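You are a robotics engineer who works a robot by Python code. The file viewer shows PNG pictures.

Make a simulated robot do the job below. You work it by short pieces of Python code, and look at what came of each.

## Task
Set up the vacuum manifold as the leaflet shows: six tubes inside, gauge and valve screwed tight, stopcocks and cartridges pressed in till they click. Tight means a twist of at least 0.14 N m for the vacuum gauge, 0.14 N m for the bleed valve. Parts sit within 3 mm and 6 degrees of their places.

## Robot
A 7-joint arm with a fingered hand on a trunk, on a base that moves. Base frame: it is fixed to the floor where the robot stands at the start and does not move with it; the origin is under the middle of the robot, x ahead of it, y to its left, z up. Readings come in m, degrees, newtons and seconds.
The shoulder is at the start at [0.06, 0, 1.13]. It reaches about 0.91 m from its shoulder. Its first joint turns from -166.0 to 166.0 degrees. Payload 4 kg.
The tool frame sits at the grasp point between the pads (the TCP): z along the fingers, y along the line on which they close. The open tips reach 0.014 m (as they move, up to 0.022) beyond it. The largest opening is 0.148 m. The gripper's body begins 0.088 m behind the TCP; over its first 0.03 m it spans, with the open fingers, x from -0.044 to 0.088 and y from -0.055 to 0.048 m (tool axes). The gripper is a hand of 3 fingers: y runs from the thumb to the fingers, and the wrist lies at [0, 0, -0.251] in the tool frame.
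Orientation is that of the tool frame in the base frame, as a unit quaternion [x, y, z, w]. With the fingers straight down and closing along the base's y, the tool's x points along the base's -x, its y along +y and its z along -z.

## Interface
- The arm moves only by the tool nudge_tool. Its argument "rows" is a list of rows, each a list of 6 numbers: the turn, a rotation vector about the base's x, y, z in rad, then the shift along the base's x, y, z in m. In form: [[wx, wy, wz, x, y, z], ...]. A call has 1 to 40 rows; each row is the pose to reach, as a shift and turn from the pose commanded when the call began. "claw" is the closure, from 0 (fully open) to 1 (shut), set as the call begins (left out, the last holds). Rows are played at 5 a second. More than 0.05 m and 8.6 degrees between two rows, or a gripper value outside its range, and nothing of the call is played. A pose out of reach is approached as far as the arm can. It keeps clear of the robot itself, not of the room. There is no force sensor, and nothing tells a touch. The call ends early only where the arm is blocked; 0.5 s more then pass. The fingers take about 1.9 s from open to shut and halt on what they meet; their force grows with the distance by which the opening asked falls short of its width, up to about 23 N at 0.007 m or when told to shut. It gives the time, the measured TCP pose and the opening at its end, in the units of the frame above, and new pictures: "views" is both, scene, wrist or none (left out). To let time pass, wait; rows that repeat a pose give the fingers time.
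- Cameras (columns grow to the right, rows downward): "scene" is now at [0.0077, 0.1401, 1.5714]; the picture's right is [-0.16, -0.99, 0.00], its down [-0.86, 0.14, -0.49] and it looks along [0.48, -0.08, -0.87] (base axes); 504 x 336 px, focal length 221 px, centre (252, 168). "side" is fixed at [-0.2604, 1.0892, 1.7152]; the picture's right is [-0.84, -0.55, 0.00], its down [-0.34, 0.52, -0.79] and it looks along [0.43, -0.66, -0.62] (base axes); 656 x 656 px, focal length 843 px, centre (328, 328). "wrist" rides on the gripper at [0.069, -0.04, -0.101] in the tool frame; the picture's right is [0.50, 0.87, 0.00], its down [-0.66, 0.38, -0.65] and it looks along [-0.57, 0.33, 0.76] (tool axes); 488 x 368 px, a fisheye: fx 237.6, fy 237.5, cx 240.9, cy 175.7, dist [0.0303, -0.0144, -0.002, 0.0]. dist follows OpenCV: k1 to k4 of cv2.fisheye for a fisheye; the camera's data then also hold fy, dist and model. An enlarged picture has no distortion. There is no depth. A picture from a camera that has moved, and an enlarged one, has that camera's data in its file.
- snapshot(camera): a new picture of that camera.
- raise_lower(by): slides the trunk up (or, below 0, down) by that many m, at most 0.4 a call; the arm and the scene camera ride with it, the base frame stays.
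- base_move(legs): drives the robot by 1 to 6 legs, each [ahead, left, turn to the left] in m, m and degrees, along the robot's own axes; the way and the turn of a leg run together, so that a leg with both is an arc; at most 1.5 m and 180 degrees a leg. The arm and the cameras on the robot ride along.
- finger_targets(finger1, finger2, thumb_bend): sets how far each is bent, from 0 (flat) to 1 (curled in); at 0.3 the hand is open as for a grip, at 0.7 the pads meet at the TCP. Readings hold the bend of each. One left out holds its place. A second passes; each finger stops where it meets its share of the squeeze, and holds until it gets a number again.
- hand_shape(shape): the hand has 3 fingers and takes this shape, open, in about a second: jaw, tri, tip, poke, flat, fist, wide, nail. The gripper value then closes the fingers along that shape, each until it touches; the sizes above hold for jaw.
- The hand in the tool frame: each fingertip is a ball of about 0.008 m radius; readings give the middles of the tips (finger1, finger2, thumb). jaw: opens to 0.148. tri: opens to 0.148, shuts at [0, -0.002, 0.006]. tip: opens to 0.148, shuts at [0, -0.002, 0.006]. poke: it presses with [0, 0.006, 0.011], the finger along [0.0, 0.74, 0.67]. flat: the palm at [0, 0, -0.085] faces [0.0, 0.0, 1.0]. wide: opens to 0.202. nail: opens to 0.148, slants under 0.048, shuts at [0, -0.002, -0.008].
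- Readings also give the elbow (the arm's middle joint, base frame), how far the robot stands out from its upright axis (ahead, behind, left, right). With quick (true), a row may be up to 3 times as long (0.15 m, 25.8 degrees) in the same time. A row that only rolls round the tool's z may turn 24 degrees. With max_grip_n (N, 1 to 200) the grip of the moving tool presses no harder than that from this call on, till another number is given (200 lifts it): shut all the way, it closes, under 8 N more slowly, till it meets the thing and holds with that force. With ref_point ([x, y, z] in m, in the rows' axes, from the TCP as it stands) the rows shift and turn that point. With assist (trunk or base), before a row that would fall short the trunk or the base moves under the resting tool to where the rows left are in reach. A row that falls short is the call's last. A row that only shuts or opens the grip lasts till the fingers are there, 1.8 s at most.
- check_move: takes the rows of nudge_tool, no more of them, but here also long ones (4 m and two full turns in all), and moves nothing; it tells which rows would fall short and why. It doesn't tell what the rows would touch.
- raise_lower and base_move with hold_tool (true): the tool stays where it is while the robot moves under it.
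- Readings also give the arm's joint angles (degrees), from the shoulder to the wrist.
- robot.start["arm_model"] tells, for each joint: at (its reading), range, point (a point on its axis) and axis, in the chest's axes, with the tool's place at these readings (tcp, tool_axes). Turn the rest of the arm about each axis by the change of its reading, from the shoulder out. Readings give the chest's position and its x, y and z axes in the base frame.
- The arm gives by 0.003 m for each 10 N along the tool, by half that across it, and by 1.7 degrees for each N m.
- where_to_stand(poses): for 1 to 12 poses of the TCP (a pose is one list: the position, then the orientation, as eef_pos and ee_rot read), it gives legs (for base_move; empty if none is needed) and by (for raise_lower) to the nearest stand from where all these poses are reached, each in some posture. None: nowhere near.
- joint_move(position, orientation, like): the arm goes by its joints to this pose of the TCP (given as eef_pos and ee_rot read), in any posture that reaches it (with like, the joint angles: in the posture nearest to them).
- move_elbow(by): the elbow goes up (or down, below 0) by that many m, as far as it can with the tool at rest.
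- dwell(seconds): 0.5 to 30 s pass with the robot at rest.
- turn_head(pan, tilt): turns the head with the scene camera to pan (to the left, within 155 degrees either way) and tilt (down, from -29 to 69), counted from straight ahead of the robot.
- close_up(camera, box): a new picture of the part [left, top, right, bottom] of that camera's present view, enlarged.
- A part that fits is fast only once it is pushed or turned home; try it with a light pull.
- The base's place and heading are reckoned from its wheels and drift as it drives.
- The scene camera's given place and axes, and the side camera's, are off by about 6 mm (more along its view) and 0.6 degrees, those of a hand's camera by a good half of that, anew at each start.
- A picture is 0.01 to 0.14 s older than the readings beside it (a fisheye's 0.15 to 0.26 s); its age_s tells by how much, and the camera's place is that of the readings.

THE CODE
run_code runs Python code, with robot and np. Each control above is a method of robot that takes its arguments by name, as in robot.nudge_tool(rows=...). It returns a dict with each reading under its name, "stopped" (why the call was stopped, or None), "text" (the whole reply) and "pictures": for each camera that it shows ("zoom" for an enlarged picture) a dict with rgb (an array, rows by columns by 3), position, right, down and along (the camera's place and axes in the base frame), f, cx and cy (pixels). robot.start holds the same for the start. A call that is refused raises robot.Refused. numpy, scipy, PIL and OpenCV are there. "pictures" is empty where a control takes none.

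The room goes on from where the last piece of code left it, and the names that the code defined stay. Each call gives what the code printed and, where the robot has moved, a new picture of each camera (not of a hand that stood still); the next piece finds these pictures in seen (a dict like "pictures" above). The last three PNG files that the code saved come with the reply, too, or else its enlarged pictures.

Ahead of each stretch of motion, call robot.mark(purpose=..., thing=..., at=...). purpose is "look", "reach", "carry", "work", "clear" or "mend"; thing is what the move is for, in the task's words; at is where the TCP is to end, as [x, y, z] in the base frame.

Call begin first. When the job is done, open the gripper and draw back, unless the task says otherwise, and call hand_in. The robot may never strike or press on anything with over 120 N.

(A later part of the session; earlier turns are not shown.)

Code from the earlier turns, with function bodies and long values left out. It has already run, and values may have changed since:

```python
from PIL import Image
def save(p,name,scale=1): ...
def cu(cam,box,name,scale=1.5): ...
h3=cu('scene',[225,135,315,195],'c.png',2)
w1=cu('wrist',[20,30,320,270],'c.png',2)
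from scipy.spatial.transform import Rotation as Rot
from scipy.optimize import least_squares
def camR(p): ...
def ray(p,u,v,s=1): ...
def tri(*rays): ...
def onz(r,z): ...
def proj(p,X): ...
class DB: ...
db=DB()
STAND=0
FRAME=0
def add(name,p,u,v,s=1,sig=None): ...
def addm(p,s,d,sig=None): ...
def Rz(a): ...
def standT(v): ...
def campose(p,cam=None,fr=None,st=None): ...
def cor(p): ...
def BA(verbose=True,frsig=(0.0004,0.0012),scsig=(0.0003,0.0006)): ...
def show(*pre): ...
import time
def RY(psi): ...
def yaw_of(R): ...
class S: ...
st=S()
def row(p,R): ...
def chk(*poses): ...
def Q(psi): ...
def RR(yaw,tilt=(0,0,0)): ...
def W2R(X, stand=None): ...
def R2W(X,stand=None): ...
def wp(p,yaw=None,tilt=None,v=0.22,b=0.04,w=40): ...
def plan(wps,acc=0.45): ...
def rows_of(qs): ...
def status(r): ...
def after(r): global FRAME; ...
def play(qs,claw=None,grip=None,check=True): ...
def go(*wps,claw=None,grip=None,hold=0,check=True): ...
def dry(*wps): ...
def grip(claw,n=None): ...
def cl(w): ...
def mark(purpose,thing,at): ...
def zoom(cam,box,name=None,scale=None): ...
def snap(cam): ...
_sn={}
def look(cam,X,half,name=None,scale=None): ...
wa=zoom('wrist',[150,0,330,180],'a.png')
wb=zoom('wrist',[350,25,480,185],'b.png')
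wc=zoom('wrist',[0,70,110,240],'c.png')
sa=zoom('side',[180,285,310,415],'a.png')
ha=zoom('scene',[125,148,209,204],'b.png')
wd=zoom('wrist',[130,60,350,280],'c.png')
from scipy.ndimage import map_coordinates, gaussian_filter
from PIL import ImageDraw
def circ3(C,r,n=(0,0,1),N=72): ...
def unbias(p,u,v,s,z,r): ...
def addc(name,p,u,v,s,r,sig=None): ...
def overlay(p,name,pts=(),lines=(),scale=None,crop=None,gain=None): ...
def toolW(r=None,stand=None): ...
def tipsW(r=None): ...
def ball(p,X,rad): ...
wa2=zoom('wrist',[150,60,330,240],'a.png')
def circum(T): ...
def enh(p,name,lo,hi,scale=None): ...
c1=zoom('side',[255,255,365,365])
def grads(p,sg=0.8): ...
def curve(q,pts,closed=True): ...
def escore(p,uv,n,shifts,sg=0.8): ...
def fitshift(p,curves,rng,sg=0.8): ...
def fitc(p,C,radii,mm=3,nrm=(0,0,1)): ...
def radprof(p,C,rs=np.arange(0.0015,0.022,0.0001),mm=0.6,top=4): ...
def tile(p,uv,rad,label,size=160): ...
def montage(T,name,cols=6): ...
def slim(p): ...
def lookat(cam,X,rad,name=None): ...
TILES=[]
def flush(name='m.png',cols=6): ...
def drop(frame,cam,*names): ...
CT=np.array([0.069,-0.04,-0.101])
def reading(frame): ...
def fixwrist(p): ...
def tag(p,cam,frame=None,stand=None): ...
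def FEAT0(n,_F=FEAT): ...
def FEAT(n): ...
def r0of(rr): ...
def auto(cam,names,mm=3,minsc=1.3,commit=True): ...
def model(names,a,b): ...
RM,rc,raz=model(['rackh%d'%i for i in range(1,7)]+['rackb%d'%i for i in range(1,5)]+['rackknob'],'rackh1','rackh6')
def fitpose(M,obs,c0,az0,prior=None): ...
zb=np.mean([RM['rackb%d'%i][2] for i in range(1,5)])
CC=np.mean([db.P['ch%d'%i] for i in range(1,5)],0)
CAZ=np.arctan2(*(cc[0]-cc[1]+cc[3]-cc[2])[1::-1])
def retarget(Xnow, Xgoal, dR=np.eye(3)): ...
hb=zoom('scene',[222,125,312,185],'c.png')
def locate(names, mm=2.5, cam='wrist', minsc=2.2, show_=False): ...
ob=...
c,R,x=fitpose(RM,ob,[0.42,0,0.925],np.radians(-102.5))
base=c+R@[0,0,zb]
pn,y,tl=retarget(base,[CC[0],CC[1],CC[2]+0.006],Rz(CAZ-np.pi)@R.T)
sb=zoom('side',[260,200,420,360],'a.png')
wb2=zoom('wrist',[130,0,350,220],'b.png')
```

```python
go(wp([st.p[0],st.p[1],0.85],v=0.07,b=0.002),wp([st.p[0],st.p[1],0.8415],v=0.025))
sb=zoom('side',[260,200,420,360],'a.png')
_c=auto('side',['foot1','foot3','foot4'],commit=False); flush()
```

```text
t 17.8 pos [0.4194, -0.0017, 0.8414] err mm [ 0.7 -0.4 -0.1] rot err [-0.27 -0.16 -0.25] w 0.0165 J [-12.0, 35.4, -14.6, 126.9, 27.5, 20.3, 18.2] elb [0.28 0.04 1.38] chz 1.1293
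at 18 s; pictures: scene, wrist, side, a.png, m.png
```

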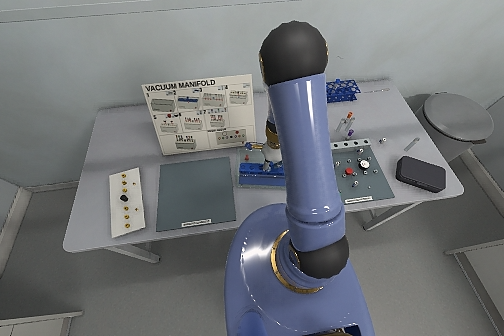

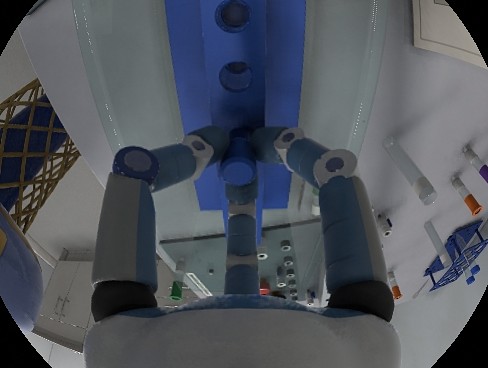

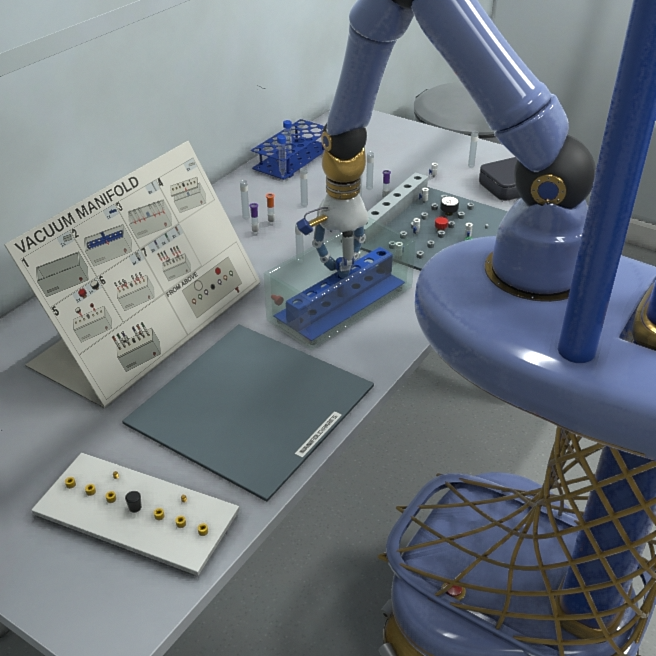

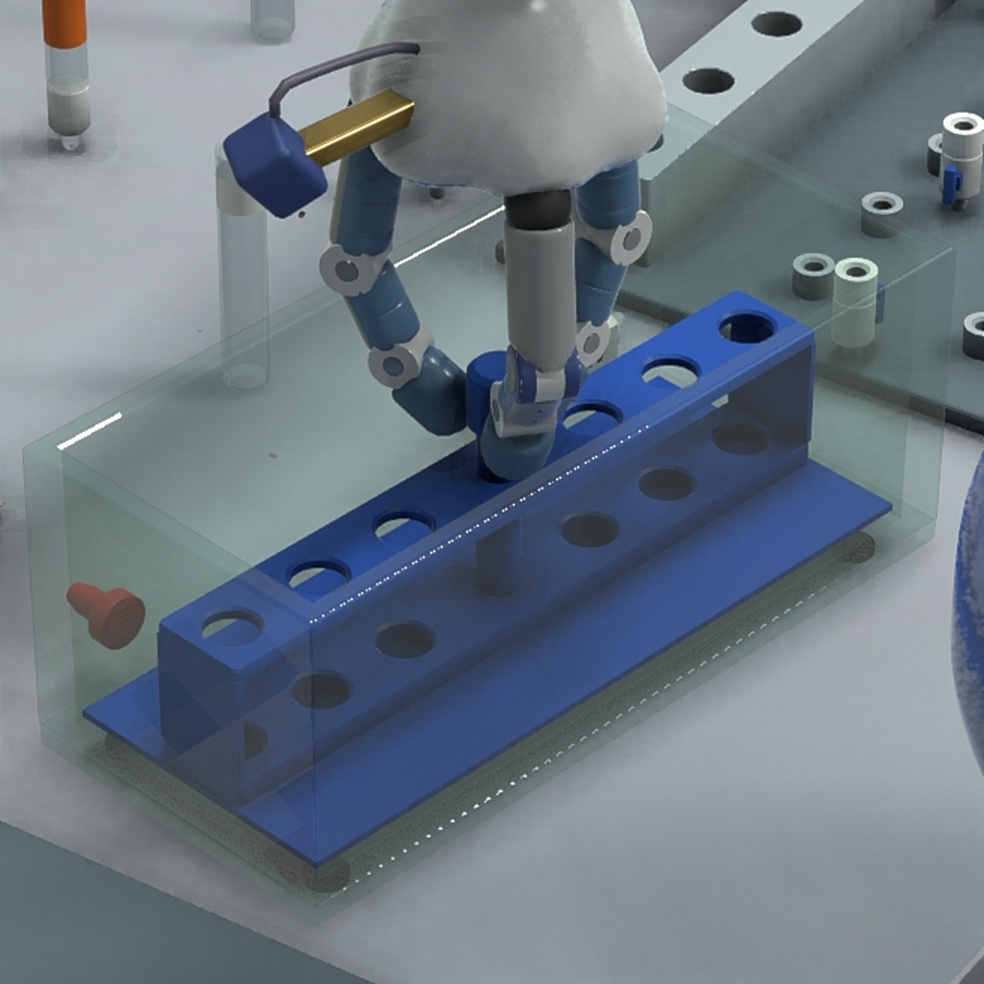

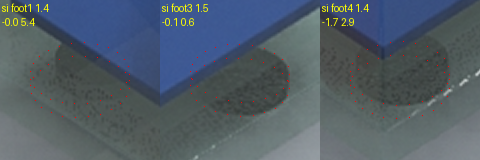

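```python
wb3=zoom('wrist',[130,0,350,220])
o,Rt=toolW()
for nm,a,b in [('DIP',(393,366),(656,668)),('PIP',(346,270),(825,761))]:
    X,e=tri(ray(cor(sb),*a,1.5),ray(cor(wb3),*b,2)); t=Rt.T@(X-o); er=np.array([0.866,0.5,0]); et=np.array([0.5,-0.866,0]); print(nm,t,e,'r',t@er,'side',t@et)
print(st.r['fingertips'])
o1,R1=toolW(reading(1))
for nm,a,b,pp in [('thumb DIP',(644,461),(217,356),wd),('thumb PIP',(712,314),(950,551),wc)]:
    X,e=tri(ray(cor(sa),*a,1.5),ray(cor(pp),*b,2)); print(nm,R1.T@(X-o1),e)
X,e=tri(ray(cor(ha),356,530,2),ray(cor(wb),287,912,2)); t=R1.T@(X-o1); print('f1 PIP open50',t,e,t@er,t@et)
mark('clear','rack',[st.p[0],st.p[1],0.93])
grip(cl(0.03))
sb=zoom('side',[260,200,420,360],'a.png')
```

```text
DIP [ 0.032   0.0079 -0.0059] [np.float64(0.3), np.float64(0.3)] r 0.03165217479973015 side 0.009186961755757577
PIP [ 0.0448  0.0141 -0.0373] [np.float64(0.2), np.float64(0.2)] r 0.04583357101216151 side 0.01020128148542055
[[0.0122, 0.006, 0.0054], [-0.0101, 0.0055, 0.005], [0.0005, -0.0172, 0.0048]]
thumb DIP [ 0.0081 -0.0416 -0.0107] [np.float64(0.0), np.float64(0.0)]
thumb PIP [ 0.007  -0.0602 -0.0377] [np.float64(0.2), np.float64(0.2)]
f1 PIP open50 [ 0.0539  0.0208 -0.0395] [np.float64(0.3), np.float64(0.3)] 0.05709484867383552 0.00890093297779592
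t 19.1 pos [0.4194, -0.0016, 0.8414] err mm [ 0.7 -0.3 -0.1] rot err [-0.22 -0.27 -0.25] w 0.0295 J [-12.0, 35.4, -14.5, 126.9, 27.5, 20.3, 18.2] elb [0.28 0.04 1.38] chz 1.1293
at 19 s; pictures: scene, wrist, side, a.png
```

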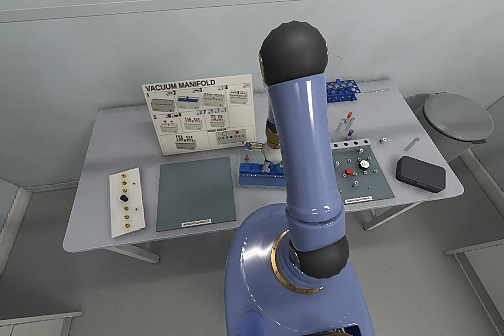

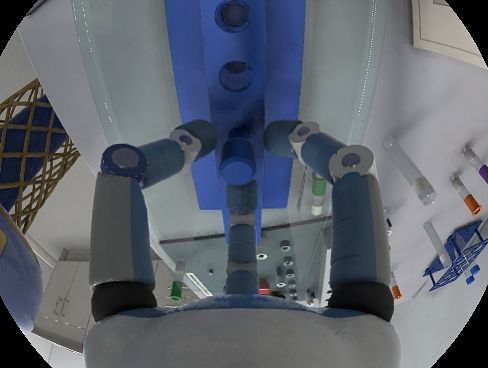

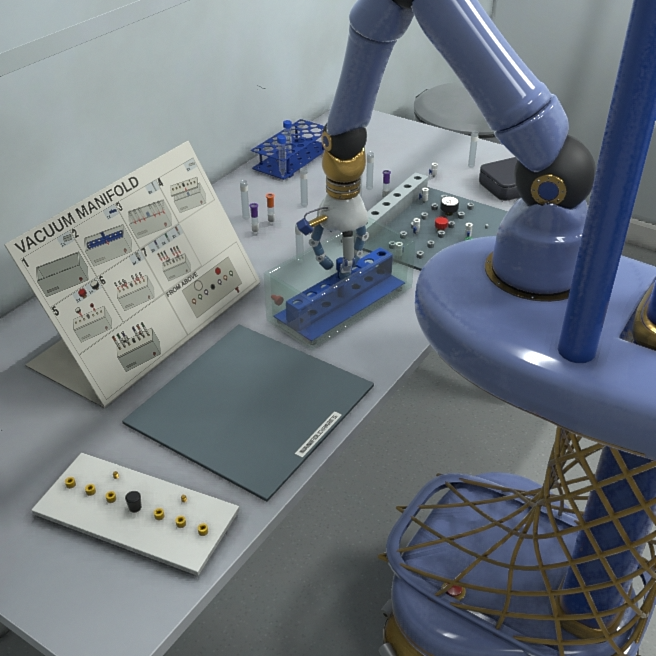

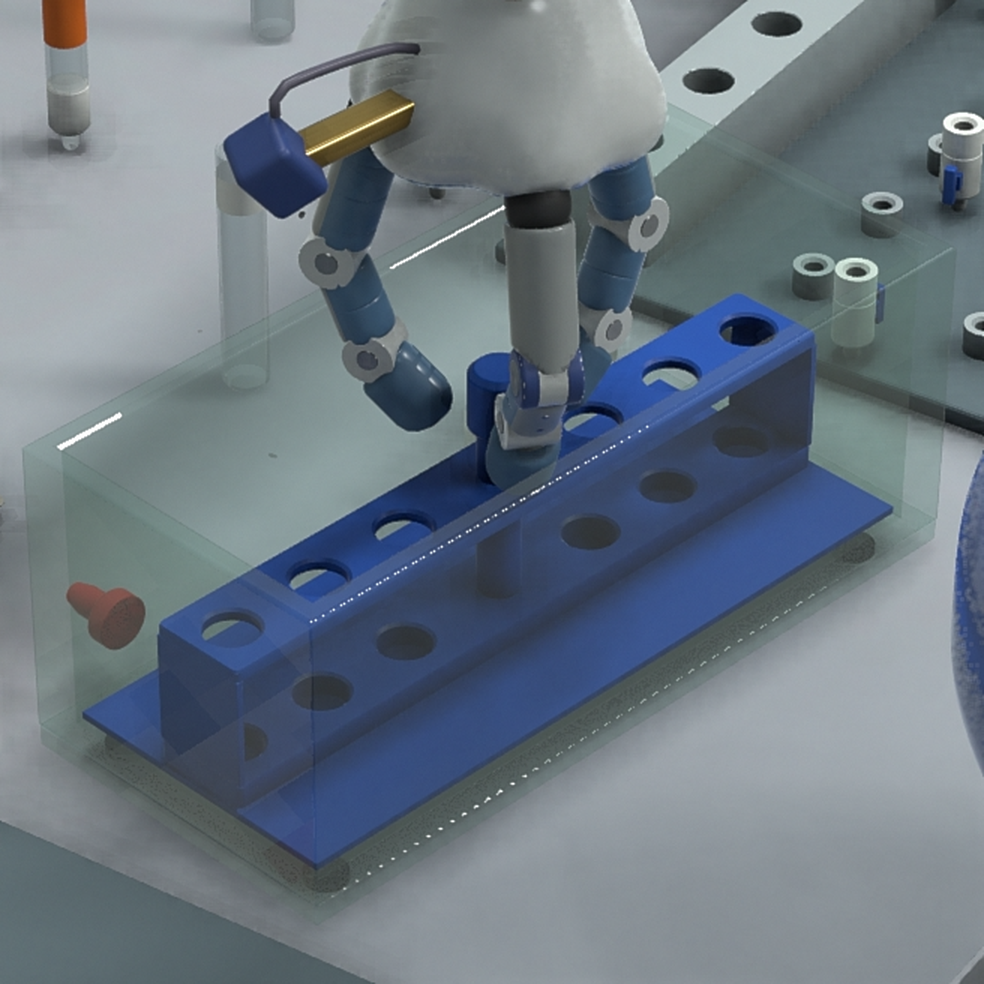

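```python
U=np.array([np.cos(CAZ),np.sin(CAZ),0]); Nn=np.array([np.sin(CAZ),-np.cos(CAZ),0])
offs=[-0.1097,-0.0748,-0.04,0.04,0.0748,0.1097]
for i,s_ in enumerate(offs): db.P['hole%d'%(i+1)]=np.r_[(CC+U*s_)[:2],0.8132]
db.groups['hole']=['hole%d'%i for i in range(1,7)]
_=auto('side',['hole1','hole2','hole5','hole6'],mm=2); _=auto('wrist',['hole4','hole5'],mm=3); flush()
X=db.P['tubeC']; print(X)
mark('clear','rack',[st.p[0],st.p[1],0.9])
go(wp([st.p[0],st.p[1],0.885],-134,[0,0,0],v=0.12))
mark('reach','tube',[X[0],X[1],X[2]])
go(wp([st.p[0]+0.02,st.p[1]-0.01,0.91],-140,b=0.02),wp([X[0],X[1],0.91],-186,b=0.03),wp([X[0],X[1],X[2]+0.028],-192.5,v=0.1))
```

```text
[ 0.5643 -0.0747  0.8367]
t 20.4 pos [0.4183, -0.0017, 0.8845] err mm [-0.4 -0.4 -0.5] rot err [ 0.15 -0.06 -0.1 ] w 0.0293 J [-18.0, 28.9, -20.9, 127.4, 22.5, 27.0, 23.4] elb [0.25 0.05 1.41] chz 1.1293  
t 22.9 pos [0.5636, -0.0746, 0.8654] err mm [-0.7  0.1  0.7] rot err [-0.02 -0.23 -0.13] w 0.0293 J [-14.0, 51.4, -32.7, 92.7, 35.7, 46.5, 68.6] elb [0.34 0.05 1.32] chz 1.1293
at 23 s; pictures: scene, wrist, side, m.png
```

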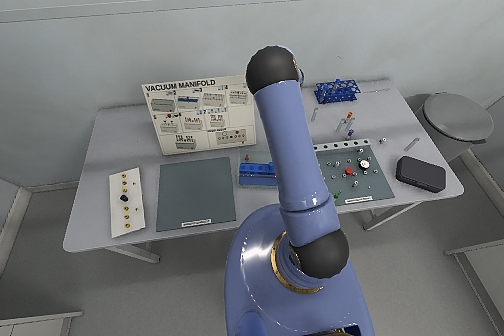

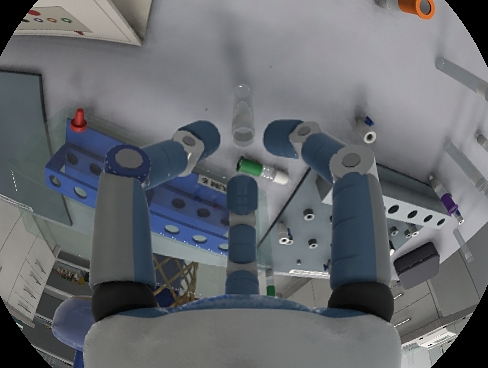

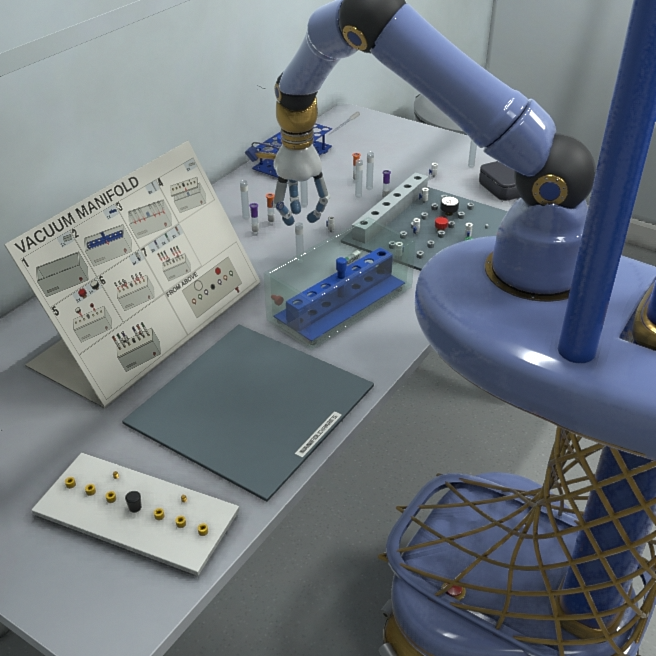

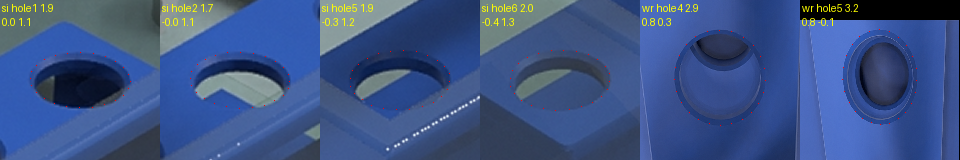

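```python
_=auto('wrist',['tubeC','sc1','ora1','pur2','blk3','blk4','blk5','ka1','ka2','kb2','sc5','hole1','hole2','hole6'],mm=2.5)
_=auto('side',['hole3','hole4'],mm=2)
flush()
wt=zoom('wrist',[185,70,305,190],'a.png')
```

```text
at 23 s; pictures: m.png, a.png
```

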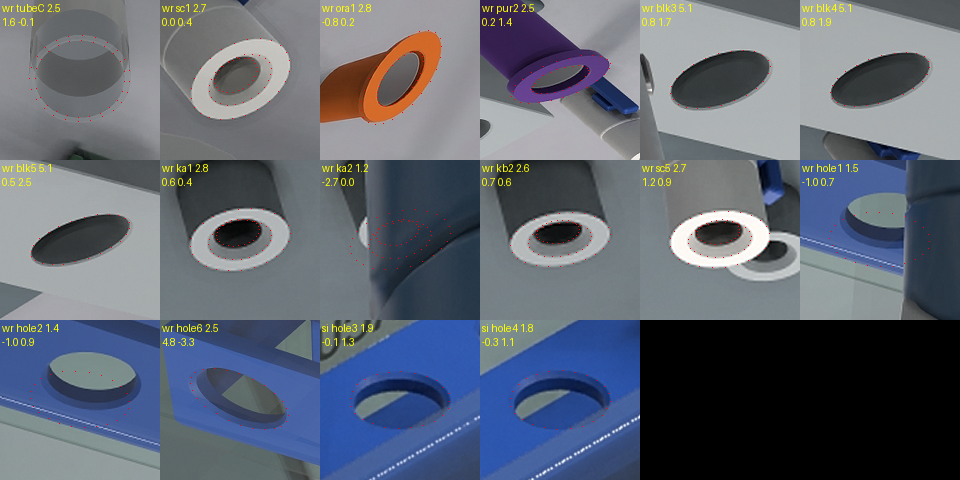

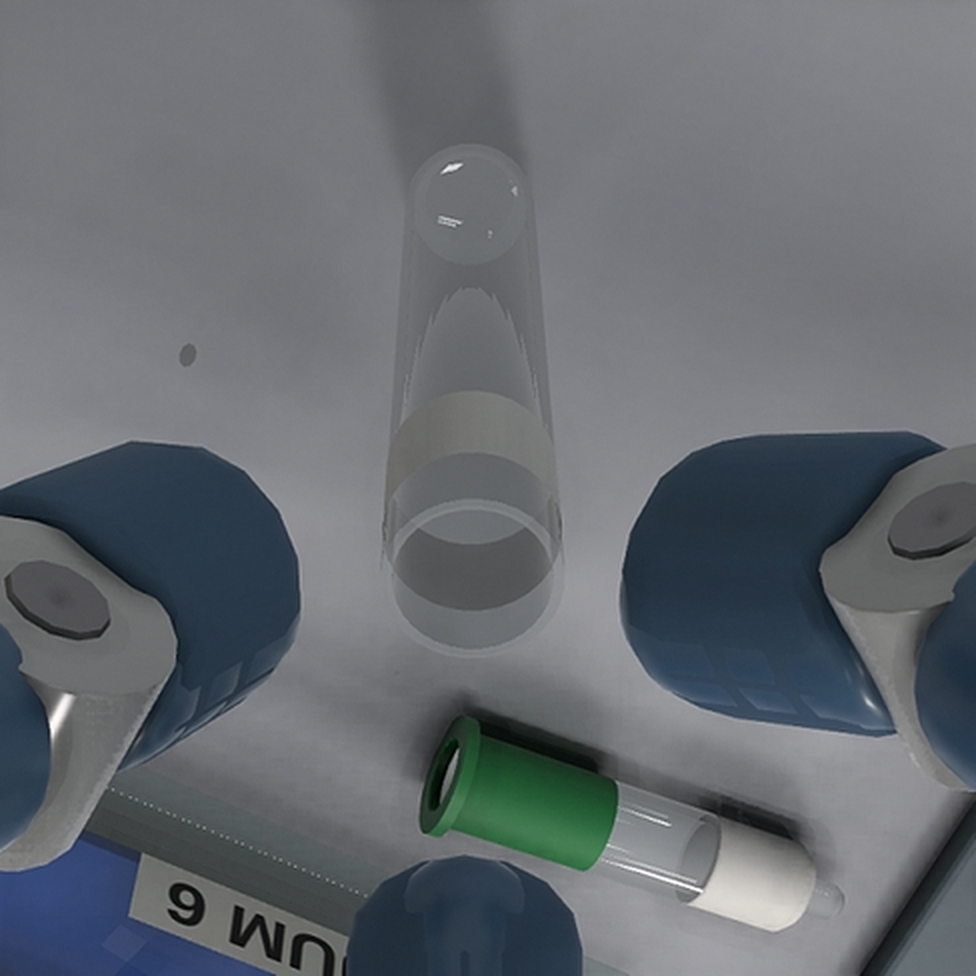

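```python
drop(FRAME,'wrist','hole1','hole2','hole6','ka2')
add('speck',wt,187.5,355,2); add('speck',c1,441,171,1.5); add('speck',h3,554,191,2)
def hole_line(P,cam):
    H=np.array([P('hole%d'%i) for i in range(1,7)]); c=H.mean(0); u=H[5]-H[0]; u/=np.linalg.norm(u)
    return ((H-c-np.outer(offs,u))/0.0001).ravel()
# holes seen by one camera only are tied to the others by the rack's known spacing
import inspect
src_names_force=set('hole%d'%i for i in range(1,7))
def BA(verbose=True,frsig=(0.0007,0.0012),scsig=(0.0005,0.0006)):
    from collections import defaultdict
    by=defaultdict(list)
    for o in db.obs: by[o[0]].append(o)
    names=[n for n in by if n in src_names_force or len({(o[1]['cam'],o[1]['frame'] if o[1]['cam']=='wrist' else o[1]['stand']) for o in by[n]})>=2]
    obs=[o for n in names for o in by[n]]
    for n in names:
        if n not in db.P: db.P[n]=tri(*[ray(cor(o[1]),o[2],o[3]) for o in by[n]])[0]
    frs=sorted({(o[1]['cam'],o[1]['frame']) for o in obs if o[1]['cam']!='side'}); sts=sorted({o[1]['stand'] for o in obs if o[1]['cam']!='side'}-{0}); cams=['side','scene','wrist']
    x0=np.concatenate([db.cam[c] for c in cams]+[db.fr.get(f,np.zeros(6)) for f in frs]+[db.stand.get(s,np.zeros(3)) for s in sts]+[db.P[n] for n in names])
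    i1=18;i2=i1+6*len(frs);i3=i2+3*len(sts); idx={n:i for i,n in enumerate(names)}
    ci=np.array([cams.index(o[1]['cam']) for o in obs]); fi=np.array([frs.index((o[1]['cam'],o[1]['frame'])) if o[1]['cam']!='side' else -1 for o in obs])
    si=np.array([sts.index(o[1]['stand']) if o[1]['cam']!='side' and o[1]['stand'] in sts else -1 for o in obs]); pi=np.array([idx[o[0]] for o in obs])
    Rn=np.array([camR(o[1]) for o in obs]); On=np.array([o[1]['position'] for o in obs]); ff=np.array([o[1]['f'] for o in obs]); cc_=np.array([[o[1]['cx']-o[2],o[1]['cy']-o[3]] for o in obs]); sg=np.array([o[4] for o in obs])
    def ores(c6,s3,X):
        o=On+np.einsum('nij,nj->ni',Rn,c6[:,:3]); R=Rn@Rot.from_rotvec(c6[:,3:]).as_matrix(); Rs=Rot.from_rotvec(np.outer(s3[:,2],[0,0,1])).as_matrix()
        o=np.einsum('nij,nj->ni',Rs,o)+np.c_[s3[:,:2],np.zeros(len(s3))]; c=np.einsum('ni,nij->nj',X-o,Rs@R); return (c[:,:2]/c[:,2:]*ff[:,None]+cc_)/sg[:,None]
    def parts(x):
        C=x[:18].reshape(3,6); F=np.r_[x[i1:i2].reshape(-1,6),np.zeros((1,6))]; S_=np.r_[x[i2:i3].reshape(-1,3),np.zeros((1,3))]; return C[ci]+F[fi],S_[si],x[i3:].reshape(-1,3)[pi]
    psig=np.concatenate([np.array([.005,.005,.008,.008,.008,.008])*k for k in(1,1,.58)]+[np.repeat(frsig if f[0]=='wrist' else scsig,3) for f in frs]+[[.02,.02,.03]]*len(sts))
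    def cons(Pf):
        P=Pf.reshape(-1,3); out=[]
        for g,L in db.groups.items():
            z=np.array([P[idx[n],2] for n in L if n in idx])
            if len(z)>1: out.append((z-z.mean())/0.0002)
        for fn in db.extra: out.append(np.atleast_1d(fn(lambda n:P[idx[n]],None)))
        return np.concatenate(out)
    x=x0.copy(); n=len(obs); ar=np.arange(n)
    for it in range(8):
        c6,s3,X=parts(x); r=ores(c6,s3,X); J=np.zeros((n,2,len(x))); h=1e-7
        for k in range(6):
            d=c6.copy(); d[:,k]+=h; g=(ores(d,s3,X)-r)/h; J[ar,:,6*ci+k]=g; m=fi>=0; J[ar[m],:,i1+6*fi[m]+k]=g[m]
        for k in range(3):
            d=s3.copy(); d[:,k]+=h; g=(ores(c6,d,X)-r)/h; m=si>=0; J[ar[m],:,i2+3*si[m]+k]=g[m]
            d=X.copy(); d[:,k]+=h; J[ar,:,i3+3*pi+k]=(ores(c6,s3,d)-r)/h
        w=np.sqrt(1/(1+(r**2).sum(1)/(9 if it>1 else 1e4))); Jw=(J*w[:,None,None]).reshape(2*n,-1); rw=(r*w[:,None]).ravel()
        rc_=cons(x[i3:])
        if it in(0,4):
            Jc=np.zeros((len(rc_),len(x)))
            for k in range(i3,len(x)): d=x[i3:].copy(); d[k-i3]+=1e-6; Jc[:,k]=(cons(d)-rc_)/1e-6
        H=Jw.T@Jw+Jc.T@Jc; g=Jw.T@rw+Jc.T@rc_; H[np.arange(i3),np.arange(i3)]+=1/psig**2; g[:i3]+=x[:i3]/psig**2
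        x=x-np.linalg.solve(H+np.eye(len(x))*1e-2,g)
    r=ores(*parts(x)); sd=np.sqrt(np.diag(np.linalg.inv(H+np.eye(len(x))*1e-2)))
    db.cam={c:x[6*i:6*i+6] for i,c in enumerate(cams)}; db.fr.update({f:x[i1+6*i:i1+6*i+6] for i,f in enumerate(frs)}); db.stand.update({s:x[i2+3*i:i2+3*i+3] for i,s in enumerate(sts)})
    for nme in names: db.P[nme]=x[i3+3*idx[nme]:i3+3*idx[nme]+3].copy()
    db.sd={nme:sd[i3+3*idx[nme]:i3+3*idx[nme]+3] for nme in names}
    e=np.hypot(*r.T); print('BA rms',np.sqrt((np.minimum(e,4)**2).mean()/2).round(2),'n',n,'big:',[(o[0],o[1]['cam'][:2],o[1]['frame'],round(float(v),1)) for o,v in zip(obs,e) if v>3.5])
    if verbose:
        for i,c in enumerate(cams): print(c,(db.cam[c][:3]*1000).round(1),np.degrees(db.cam[c][3:]).round(2),'sd',(sd[6*i:6*i+3]*1000).round(1),np.degrees(sd[6*i+3:6*i+6]).round(2))
    for s in sts: print('stand',s,(db.stand[s][:2]*1000).round(1),np.degrees(db.stand[s][2]).round(2),end='; ')
    k=('wrist',FRAME)
    if k in db.fr: print('frame off',(db.fr[k][:3]*1000).round(1),np.degrees(db.fr[k][3:]).round(2))
db.extra=[hole_line]
t=time.time(); BA(); print(time.time()-t); show('hole','speck','tube','ch')
print({k[1]:(v[:3]*1000).round(1) for k,v in db.fr.items() if k[0]=='wrist'})
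RCT=np.mean([Rot.from_quat(reading(p['frame'])['ee_rot']).as_matrix().T@camR(p) for p in (w1,wa,wa2,wb2,wb3,wt)],0); u_,s_,v_=np.linalg.svd(RCT); RCT=u_@v_
def toolV():
    # tool pose in the world as the localised wrist camera gives it
    key=('wrist',FRAME)
    if key not in _sn: _sn[key]=snap('wrist')
    o,R=campose(_sn[key]); c=db.cam['wrist']; Rn=R@Rot.from_rotvec(c[3:]).as_matrix().T; on=o-Rn@c[:3]; Rt=Rn@RCT.T; return on-Rt@CT,Rt
o,Rt=toolV(); print('toolV',o,'cmd',st.p,'read',st.r['eef_pos'],'tube in tool',Rt.T@(db.P['tubeC']-o)*1000, 'rot',np.degrees(Rot.from_matrix(Rt@st.R.T).as_rotvec()))
print(radprof(wt,db.P['tubeC'],mm=0.4))
```

```text
BA rms 0.45 n 240 big: []
side [1.1 0.3 9.4] [-0.38 -0.04  0.19] sd [2.  2.5 2.6] [0.05 0.07 0.06]
scene [ 1.5 -0.6 -9.9] [ 0.28 -0.21  0.01] sd [1.4 2.  2.6] [0.09 0.08 0.08]
wrist [ 0.1 -1.5 -2.4] [ 0.09 -0.35  0.14] sd [0.4 1.9 2.2] [0.05 0.07 0.07]
frame off [-0.4  0.6 -0.6] [-0.01  0.04 -0.03]
0.3049008846282959
ch1 [0.5047 0.1207 0.858 ] [0.7 0.7 2.9]
ch2 [ 0.4463 -0.142   0.8581] [0.6 0.7 2.9]
ch3 [ 0.33   -0.1168  0.8581] [0.6 0.7 2.9]
ch4 [0.3885 0.1456 0.8582] [0.5 0.6 2.9]
hole1 [ 0.3945 -0.1056  0.8118] [0.5 0.7 2.9]
hole2 [ 0.402  -0.0715  0.8118] [0.5 0.7 2.9]
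hole3 [ 0.4096 -0.0375  0.8118] [0.5 0.7 2.9]
hole4 [0.4268 0.0406 0.8117] [0.5 0.7 2.9]
hole5 [0.4344 0.0746 0.8117] [0.5 0.7 2.9]
hole6 [0.4419 0.1087 0.8117] [0.6 0.7 2.9]
speck [ 0.5344 -0.0454  0.7463] [0.5 0.5 2.9]
tubeA [ 0.7606 -0.1525  0.8361] [0.9 0.8 2.9]
tubeB [ 0.6843 -0.2664  0.8361] [0.8 0.8 2.9]
tubeC [ 0.5647 -0.075   0.8359] [0.5 0.5 2.9]
tubeD [ 0.6029 -0.3649  0.836 ] [0.9 0.8 2.9]
tubeE [ 0.5996 -0.408   0.836 ] [1.  1.1 2.9]
tubeF [ 0.4486 -0.6318  0.836 ] [1.2 1.2 2.9]
{0: array([ 0.2,  0.3, -0.2]), 1: array([ 0.2,  0.6, -0.1]), 3: array([-0.5, -1. ,  0.2]), 4: array([ 0.2, -0.4,  0. ]), 5: array([ 0.5, -0.2,  0.7]), 8: array([-0.1,  0.1, -0.1]), 10: array([-0.4,  0.6, -0.6])}
toolV [ 0.5637 -0.0743  0.8665] cmd [ 0.5643 -0.0747  0.8647] read [0.5636, -0.0746, 0.8654] tube in tool [ 0.9807  0.5335 30.5714] rot [ 0.0936 -0.181  -0.1442]
[(7.0, 4.0), (3.5, 1.9), (12.7, 1.7), (14.7, 1.6)]
at 23 s; pictures: none, as the robot has not moved
```

```python
o,Rt=toolV(); T=o+np.array(st.r['fingertips'])@Rt.T; print(st.r['fingertips'])
sa=look('side',o+[0,0,-0.01],55); overlay(sa,'a.png',T,[ball(sa,X,0.008) for X in T]+[circ3(db.P['tubeC'],0.008)])
wt2=zoom('wrist',[175,90,315,230]); overlay(wt2,'b.png',T,[ball(wt2,X,0.008) for X in T]+[circ3(db.P['tubeC'],0.008)],gain=(20,160))
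```

```text
[[0.0203, 0.0111, 0.0057], [-0.02, 0.0119, 0.0054], [0.0, -0.0232, 0.0061]]
at 23 s; pictures: a.png, b.png
```

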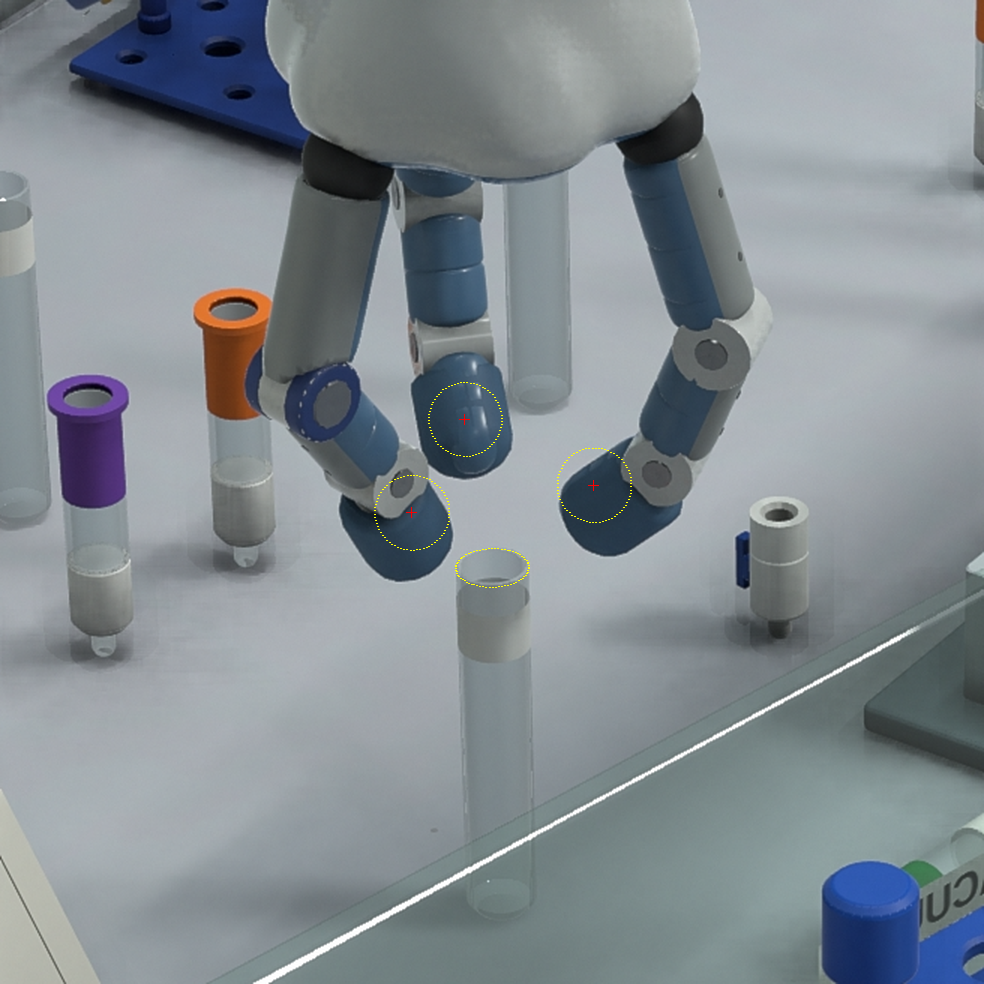

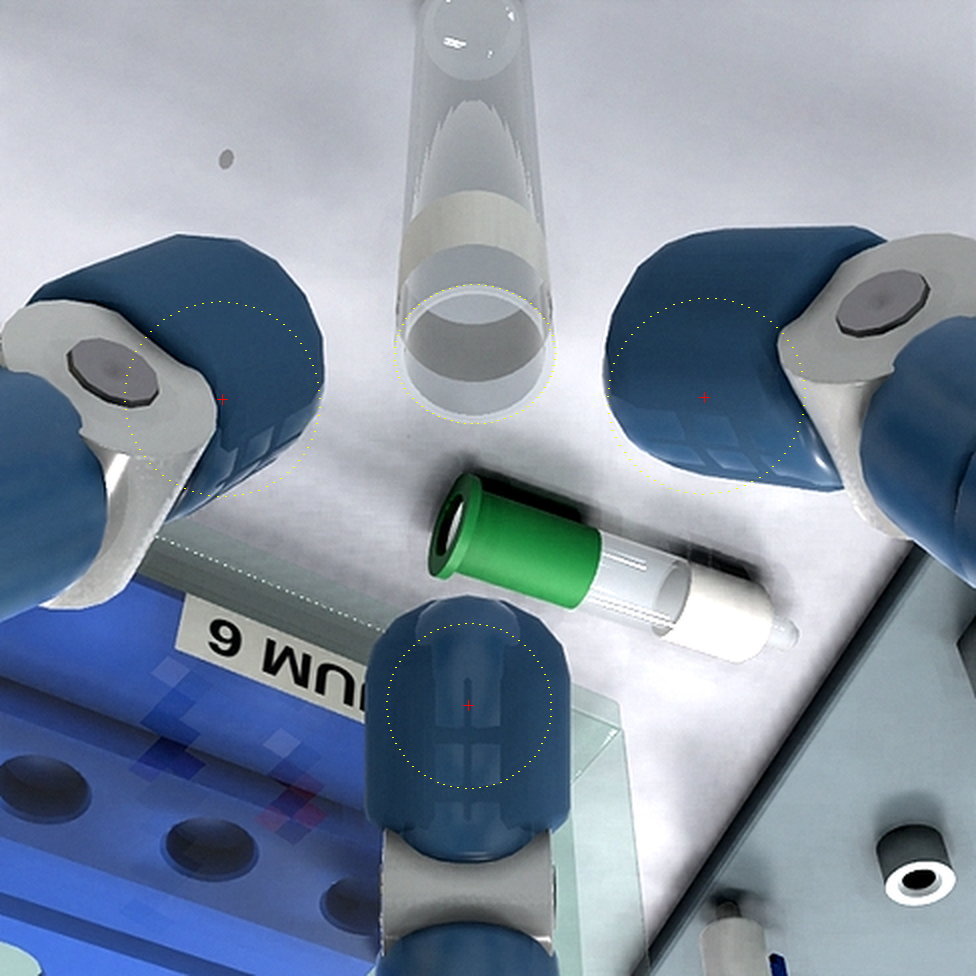

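```python
def aim(X,t):
    # commanded position that puts world point X at tool point t
    o,Rt=toolV(); Rs,_=standT(db.stand[STAND]); return st.p+Rs.T@(np.array(X)-Rt@np.array(t)-o)
pn=aim(db.P['tubeC'],[0,-0.0008,0.0025]); print(pn)
go(wp(pn,v=0.06)); grip(1.0,8)
print(st.r['fingertips'],circum(st.r['fingertips']))
wt=zoom('wrist',[175,70,315,210],'a.png'); sa=look('side',db.P['tubeC']-[0,0,0.03],55,'b.png')
```

```text
[ 0.5651 -0.0762  0.8366]
t 23.9 pos [0.566, -0.0757, 0.837] err mm [0.9 0.5 0.4] rot err [-0.02 -0.23 -0.02] w 0.0293 J [-13.6, 55.1, -32.2, 91.8, 38.8, 44.5, 66.6] elb [0.35 0.05 1.3 ] chz 1.1289  
t 25.3 pos [0.5658, -0.0757, 0.837] err mm [0.7 0.5 0.4] rot err [ 0.09 -0.24 -0.02] w 0.0101 J [-13.6, 55.0, -32.2, 91.9, 38.8, 44.5, 66.5] elb [0.35 0.05 1.3 ] chz 1.1288  
[[0.0109, 0.0056, 0.0057], [-0.0136, 0.0075, 0.0065], [-0.0001, -0.0109, 0.0059]] (array([-0.0017,  0.0021]), np.float64(0.01307886253433823))
at 25 s; pictures: scene, wrist, side, a.png, b.png
```

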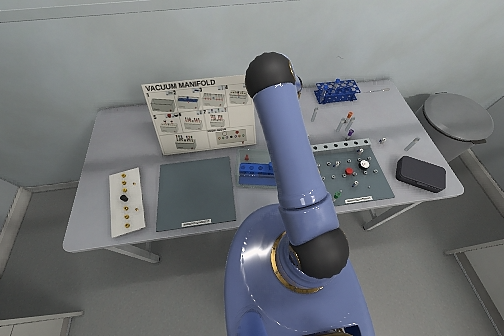

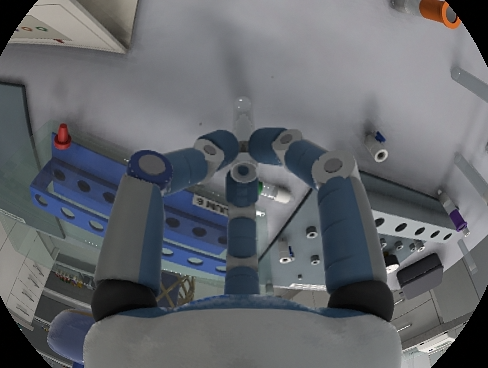

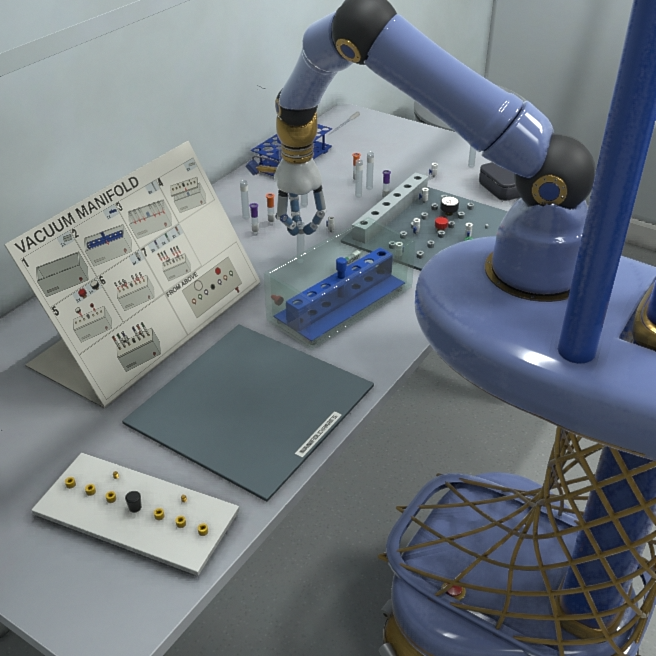

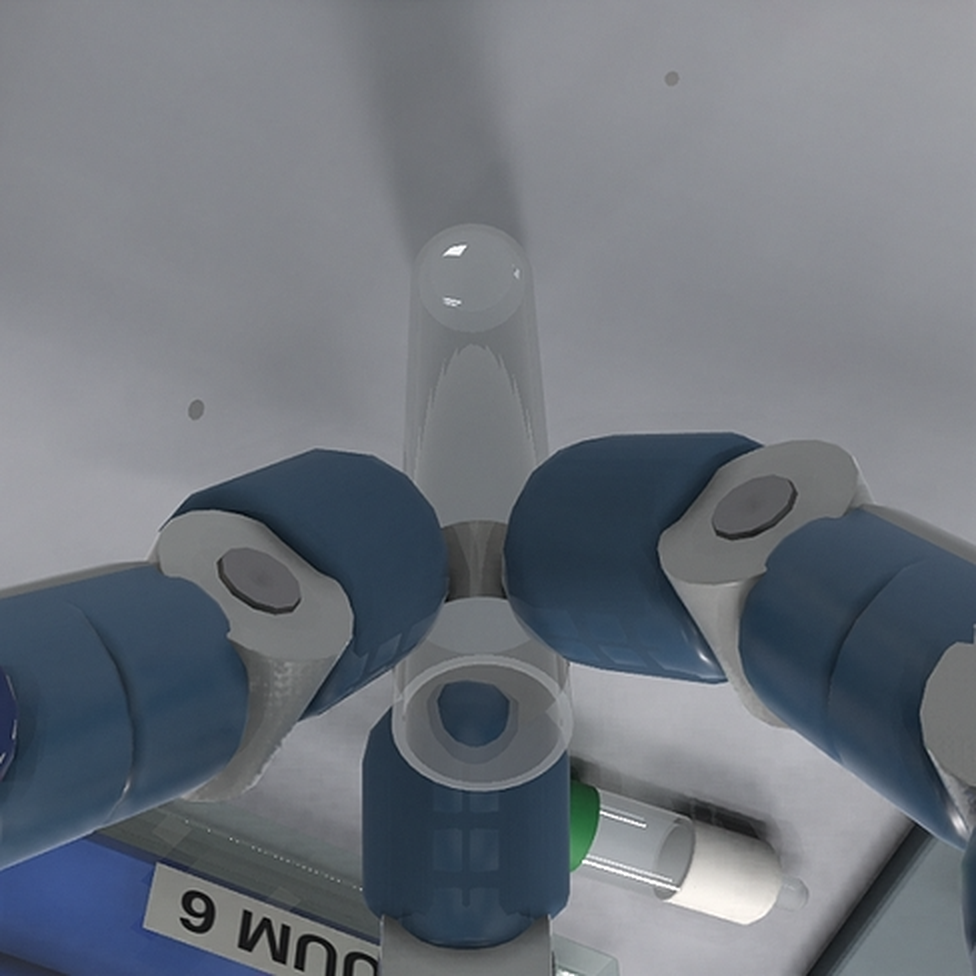

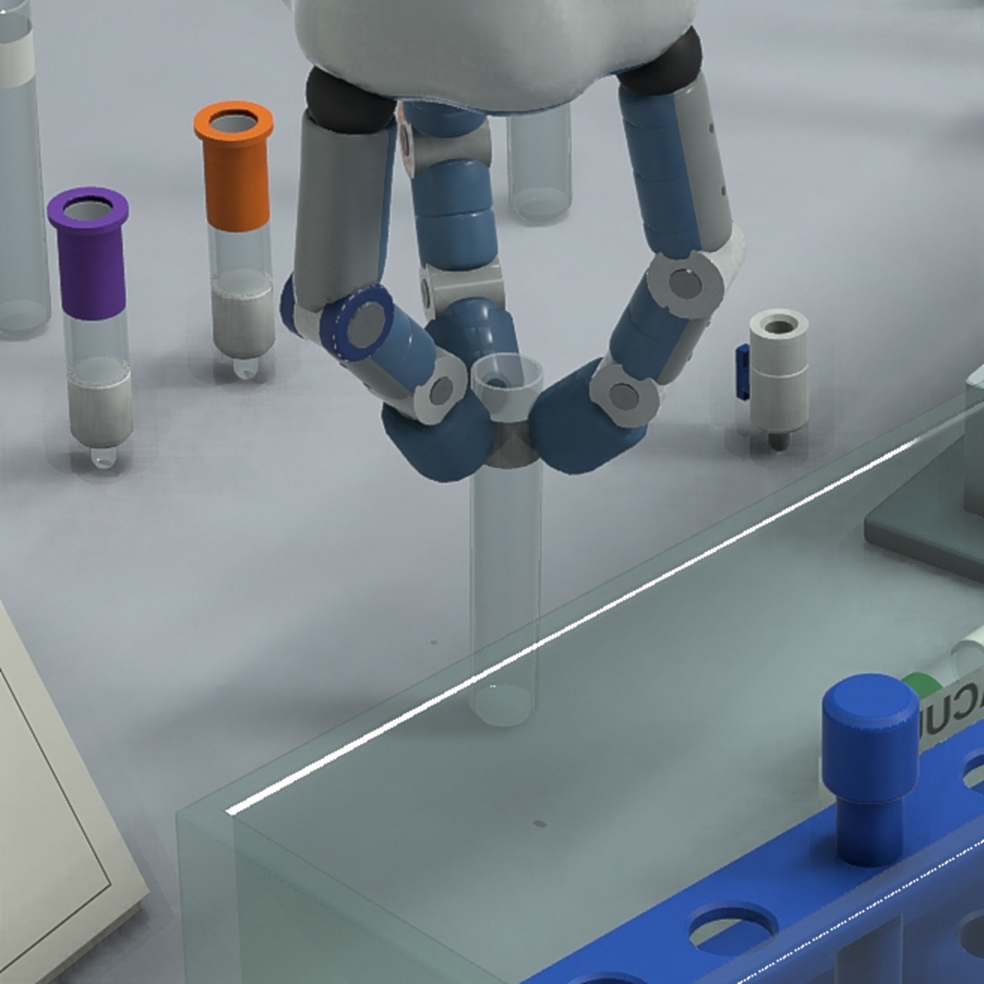

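```python
from scipy.optimize import minimize
# axisymmetric models: z measured down from the top face (m)
MOD={'tube':dict(circ=[(0.008,0,1),(0.007,0,1),(0.0081,0.008,.6),(0.0081,0.020,.6),(0.007,0.0875,.7)],sil=[(0.008,0.024,0.086,3)],L=0.09)}
def axis_of(x): a=np.array([x[3],x[4],1.]); return a/np.linalg.norm(a)
def mcurves(q,m,x,N=40):
    top=np.array(x[:3]); a=axis_of(x); out=[]
    for r,z,w in m['circ']: uv,n=curve(q,circ3(top-a*z,r,a,N)); out.append((uv,n,np.full(N,w/N)))
    for r,z0,z1,w in m['sil']:
        d=q['position']-top; d=d-a*(d@a); D=np.linalg.norm(d); d/=D; s=np.cross(a,d); zs=np.linspace(z0,z1,N//2)
        for sg in(-1,1):
            e=d*r*r/D+sg*s*r*np.sqrt(1-(r/D)**2); uv,n=curve(q,top+e-np.outer(zs,a),False); out.append((uv,n,np.full(N//2,w/N)))
    return out
def mscore(p,q,m,x,sg):
    cv=mcurves(q,m,x); uv=np.concatenate([c[0] for c in cv])-0.5; n=np.concatenate([c[1] for c in cv]); w=np.concatenate([c[2] for c in cv]); gx,gy=grads(p,sg); co=[uv[:,1],uv[:,0]]; s=0
    for c in range(3): s=s+(map_coordinates(gx[...,c],co,order=1)*n[:,0]+map_coordinates(gy[...,c],co,order=1)*n[:,1])**2
    g=np.sqrt(s)*sg; return (w*g/(g+m.get('sat',3.0))).sum()
def mfit(pics,m,x0,span=(0.0015,0.0015,0.001,0.02,0.02),nstart=10,seed=0,zprior=None):
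    qs=[cor(p) for p in pics]; rng=np.random.default_rng(seed); span=np.array(span); x0=np.array(x0,float)
    def pm(q): return q['f']/((x0[:3]-q['position'])@q['along'])/1000
    def cost(y,mm):
        x=x0+y*span; return -sum(mscore(p,q,m,x,round(max(0.8,mm*pm(q)),1)) for p,q in zip(pics,qs))+0.01*(y**2).sum()
    c=[(cost(y,0.4),y) for y in np.r_[np.zeros((1,5)),rng.normal(size=(250,5))*0.8]]; c.sort(key=lambda t:t[0]); best=[]
    for _,y in c[:4]:
        for mm,stp,it in((0.4,0.4,120),(0.12,0.15,150)): y=minimize(cost,y,args=(mm,),method='Nelder-Mead',options=dict(initial_simplex=np.r_[[y],y+np.eye(5)*stp],maxfev=it,xatol=0.01,fatol=1e-3)).x
        best.append((cost(y,0.12),y))
    best.sort(key=lambda t:t[0]); x=x0+best[0][1]*span
    print('fit',round(best[0][0],2),'top',x[:3],'tilt',np.degrees(x[3:]).round(2),'others',[(round(b[0],2),round(float(np.linalg.norm((b[1]-best[0][1])[:3]*span[:3])*1000),1)) for b in best[1:]]); return x
def mdraw(pics,m,x,name,extra=(),size=500,gain=True):
    T=[]
    for p in pics:
        q=cor(p); cv=[c[0] for c in mcurves(q,m,x)]; ex=[proj(q,e) for e in extra]; A=np.concatenate(cv+ex); c=(A.max(0)+A.min(0))/2; rad=(A.max(0)-A.min(0)).max()/2*1.25
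        box=(c[0]-rad,c[1]-rad,c[0]+rad,c[1]+rad); s=size/(2*rad); im=Image.fromarray(p['rgb']).transform((size,size),Image.EXTENT,box,Image.BICUBIC)
        if gain: a=np.array(im).astype(float); hi=np.percentile(a,99); im=Image.fromarray(np.clip(a*245/hi,0,255).astype(np.uint8))
        d=ImageDraw.Draw(im)
        for L,col in [(cv,(255,0,0)),(ex,(255,255,0))]:
            for cc in L:
                for u,v in cc: uu,vv=(u-box[0])*s,(v-box[1])*s; d.rectangle([uu-0.5,vv-0.5,uu+0.5,vv+0.5],fill=col)
        T.append(im)
    montage(T,name,3)
locate(['sc1','ora1','ka1','kb1','kb2','sc5','blk3','blk4','blk5','hole6','hole5'])
t=time.time(); x=mfit([wt,sa],MOD['tube'],np.r_[db.P['tubeC']+[0,-0.002,0],0,-0.02]); print(time.time()-t); mdraw([wt,sa],MOD['tube'],x,'a.png')
o,Rt=toolV(); held=dict(top=Rt.T@(x[:3]-o),ax=Rt.T@axis_of(x)); print(held,o,st.p)
```

```text
locate [-0.05  0.72  0.65] [-0.01  0.03 -0.05] {'sc1': 1.0, 'ora1': 1.3, 'ka1': 1.2, 'kb2': 1.0, 'sc5': 1.4, 'blk3': 0.5, 'blk4': 0.6, 'blk5': 1.2, 'hole6': 0.6, 'hole5': 1.2}
fit -8.74 top [ 0.5624 -0.0777  0.8374] tilt [-1.56 -0.96] others [(np.float64(-8.74), 0.0), (np.float64(-7.81), 0.8), (np.float64(-7.75), 0.8)]
10.930116891860962
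{'top': array([-0.0018,  0.0028, -0.0003]), 'ax': array([-0.0189,  0.0184, -0.9997])} [ 0.5648 -0.0754  0.837 ] [ 0.5651 -0.0762  0.8366]
at 25 s; pictures: a.png
```

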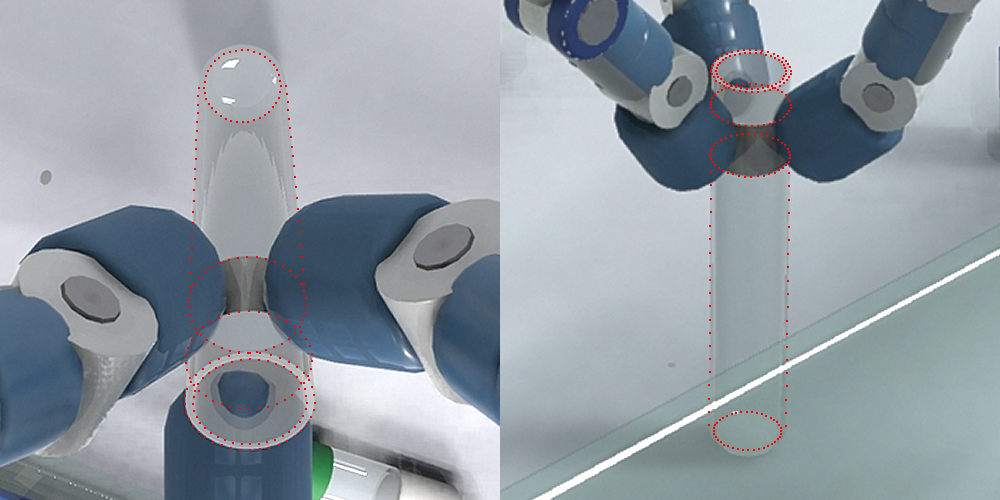

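```python
def pose_for(held,Xtop,yaw,ax=(0,0,1.),off=None):
    # commanded pose that brings the held part's top to world Xtop with its axis along ax
    Rs,ts=standT(db.stand[STAND]); Rn=RY(yaw); a=Rn@held['ax']; g=Rs.T@np.array(ax); c=np.cross(a,g); s=np.linalg.norm(c)
    tilt=c/s*np.arctan2(s,a@g) if s>1e-9 else np.zeros(3); R=Rot.from_rotvec(tilt).as_matrix()@Rn
    return W2R(Xtop)-R@held['top'],yaw,tilt
H=db.P['hole4']; pn,y,tl=pose_for(held,H+[0,0,0.09+0.008],-192.5); print(pn,np.degrees(tl))
mark('carry','tube',pn-[0,0,0.058])
p=st.p
go(wp([p[0],p[1],0.87],v=0.12,b=0.01),wp([p[0]-0.01,p[1]+0.008,0.985],y,tl,b=0.045),wp([pn[0],pn[1],0.985],b=0.03),wp(pn,v=0.1))
wt=zoom('wrist',[175,50,315,210]); sa=look('side',H+[0,0,0.05],50,'b.png')
locate(['hole3','hole5','hole6','hole2','gre1','sc6','valve','gauge','kb1','kb2','sc5','ka1','tubeB','ora1'],show_=True)
o,Rt=toolV(); x=mfit([wt,sa],MOD['tube'],np.r_[o+Rt@held['top'],(Rt@held['ax'])[:2]]); mdraw([wt,sa],MOD['tube'],x,'a.png',[circ3(H,0.0096)])
bot=x[:3]-axis_of(x)*0.09; print('bottom-hole',(bot-H)*1000,'top-hole',(x[:3]-H)*1000)
```

```text
[0.4292 0.0429 0.9093] [-0.7924  1.2865  0.    ]
t 28.4 pos [0.4296, 0.0431, 0.9078] err mm [ 0.4  0.2 -1.5] rot err [ 0.01 -0.05  0.21] w 0.0108 J [-38.9, 31.0, -37.4, 123.0, 30.4, 36.8, 82.5] elb [0.23 0.11 1.4 ] chz 1.1288  
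tubeB out of view
ora1 out of view
locate [-0.58  0.92 -0.7 ] [ 0.03 -0.01  0.01] {'hole3': 2.4, 'hole5': 0.2, 'hole6': 0.6, 'hole2': 2.6, 'sc6': 1.0, 'valve': 1.1, 'gauge': 0.5, 'kb1': 0.9, 'kb2': 0.1, 'sc5': 1.0, 'ka1': 1.0}
fit -8.96 top [0.4279 0.0409 0.9104] tilt [ 0.03 -1.79] others [(np.float64(-8.8), 0.5), (np.float64(-8.76), 0.3), (np.float64(-8.39), 0.8)]
bottom-hole [1.0221 3.1236 8.7099] top-hole [ 1.0631  0.3208 98.6662]
at 28 s; pictures: scene, wrist, side, b.png, m.png, a.png
```

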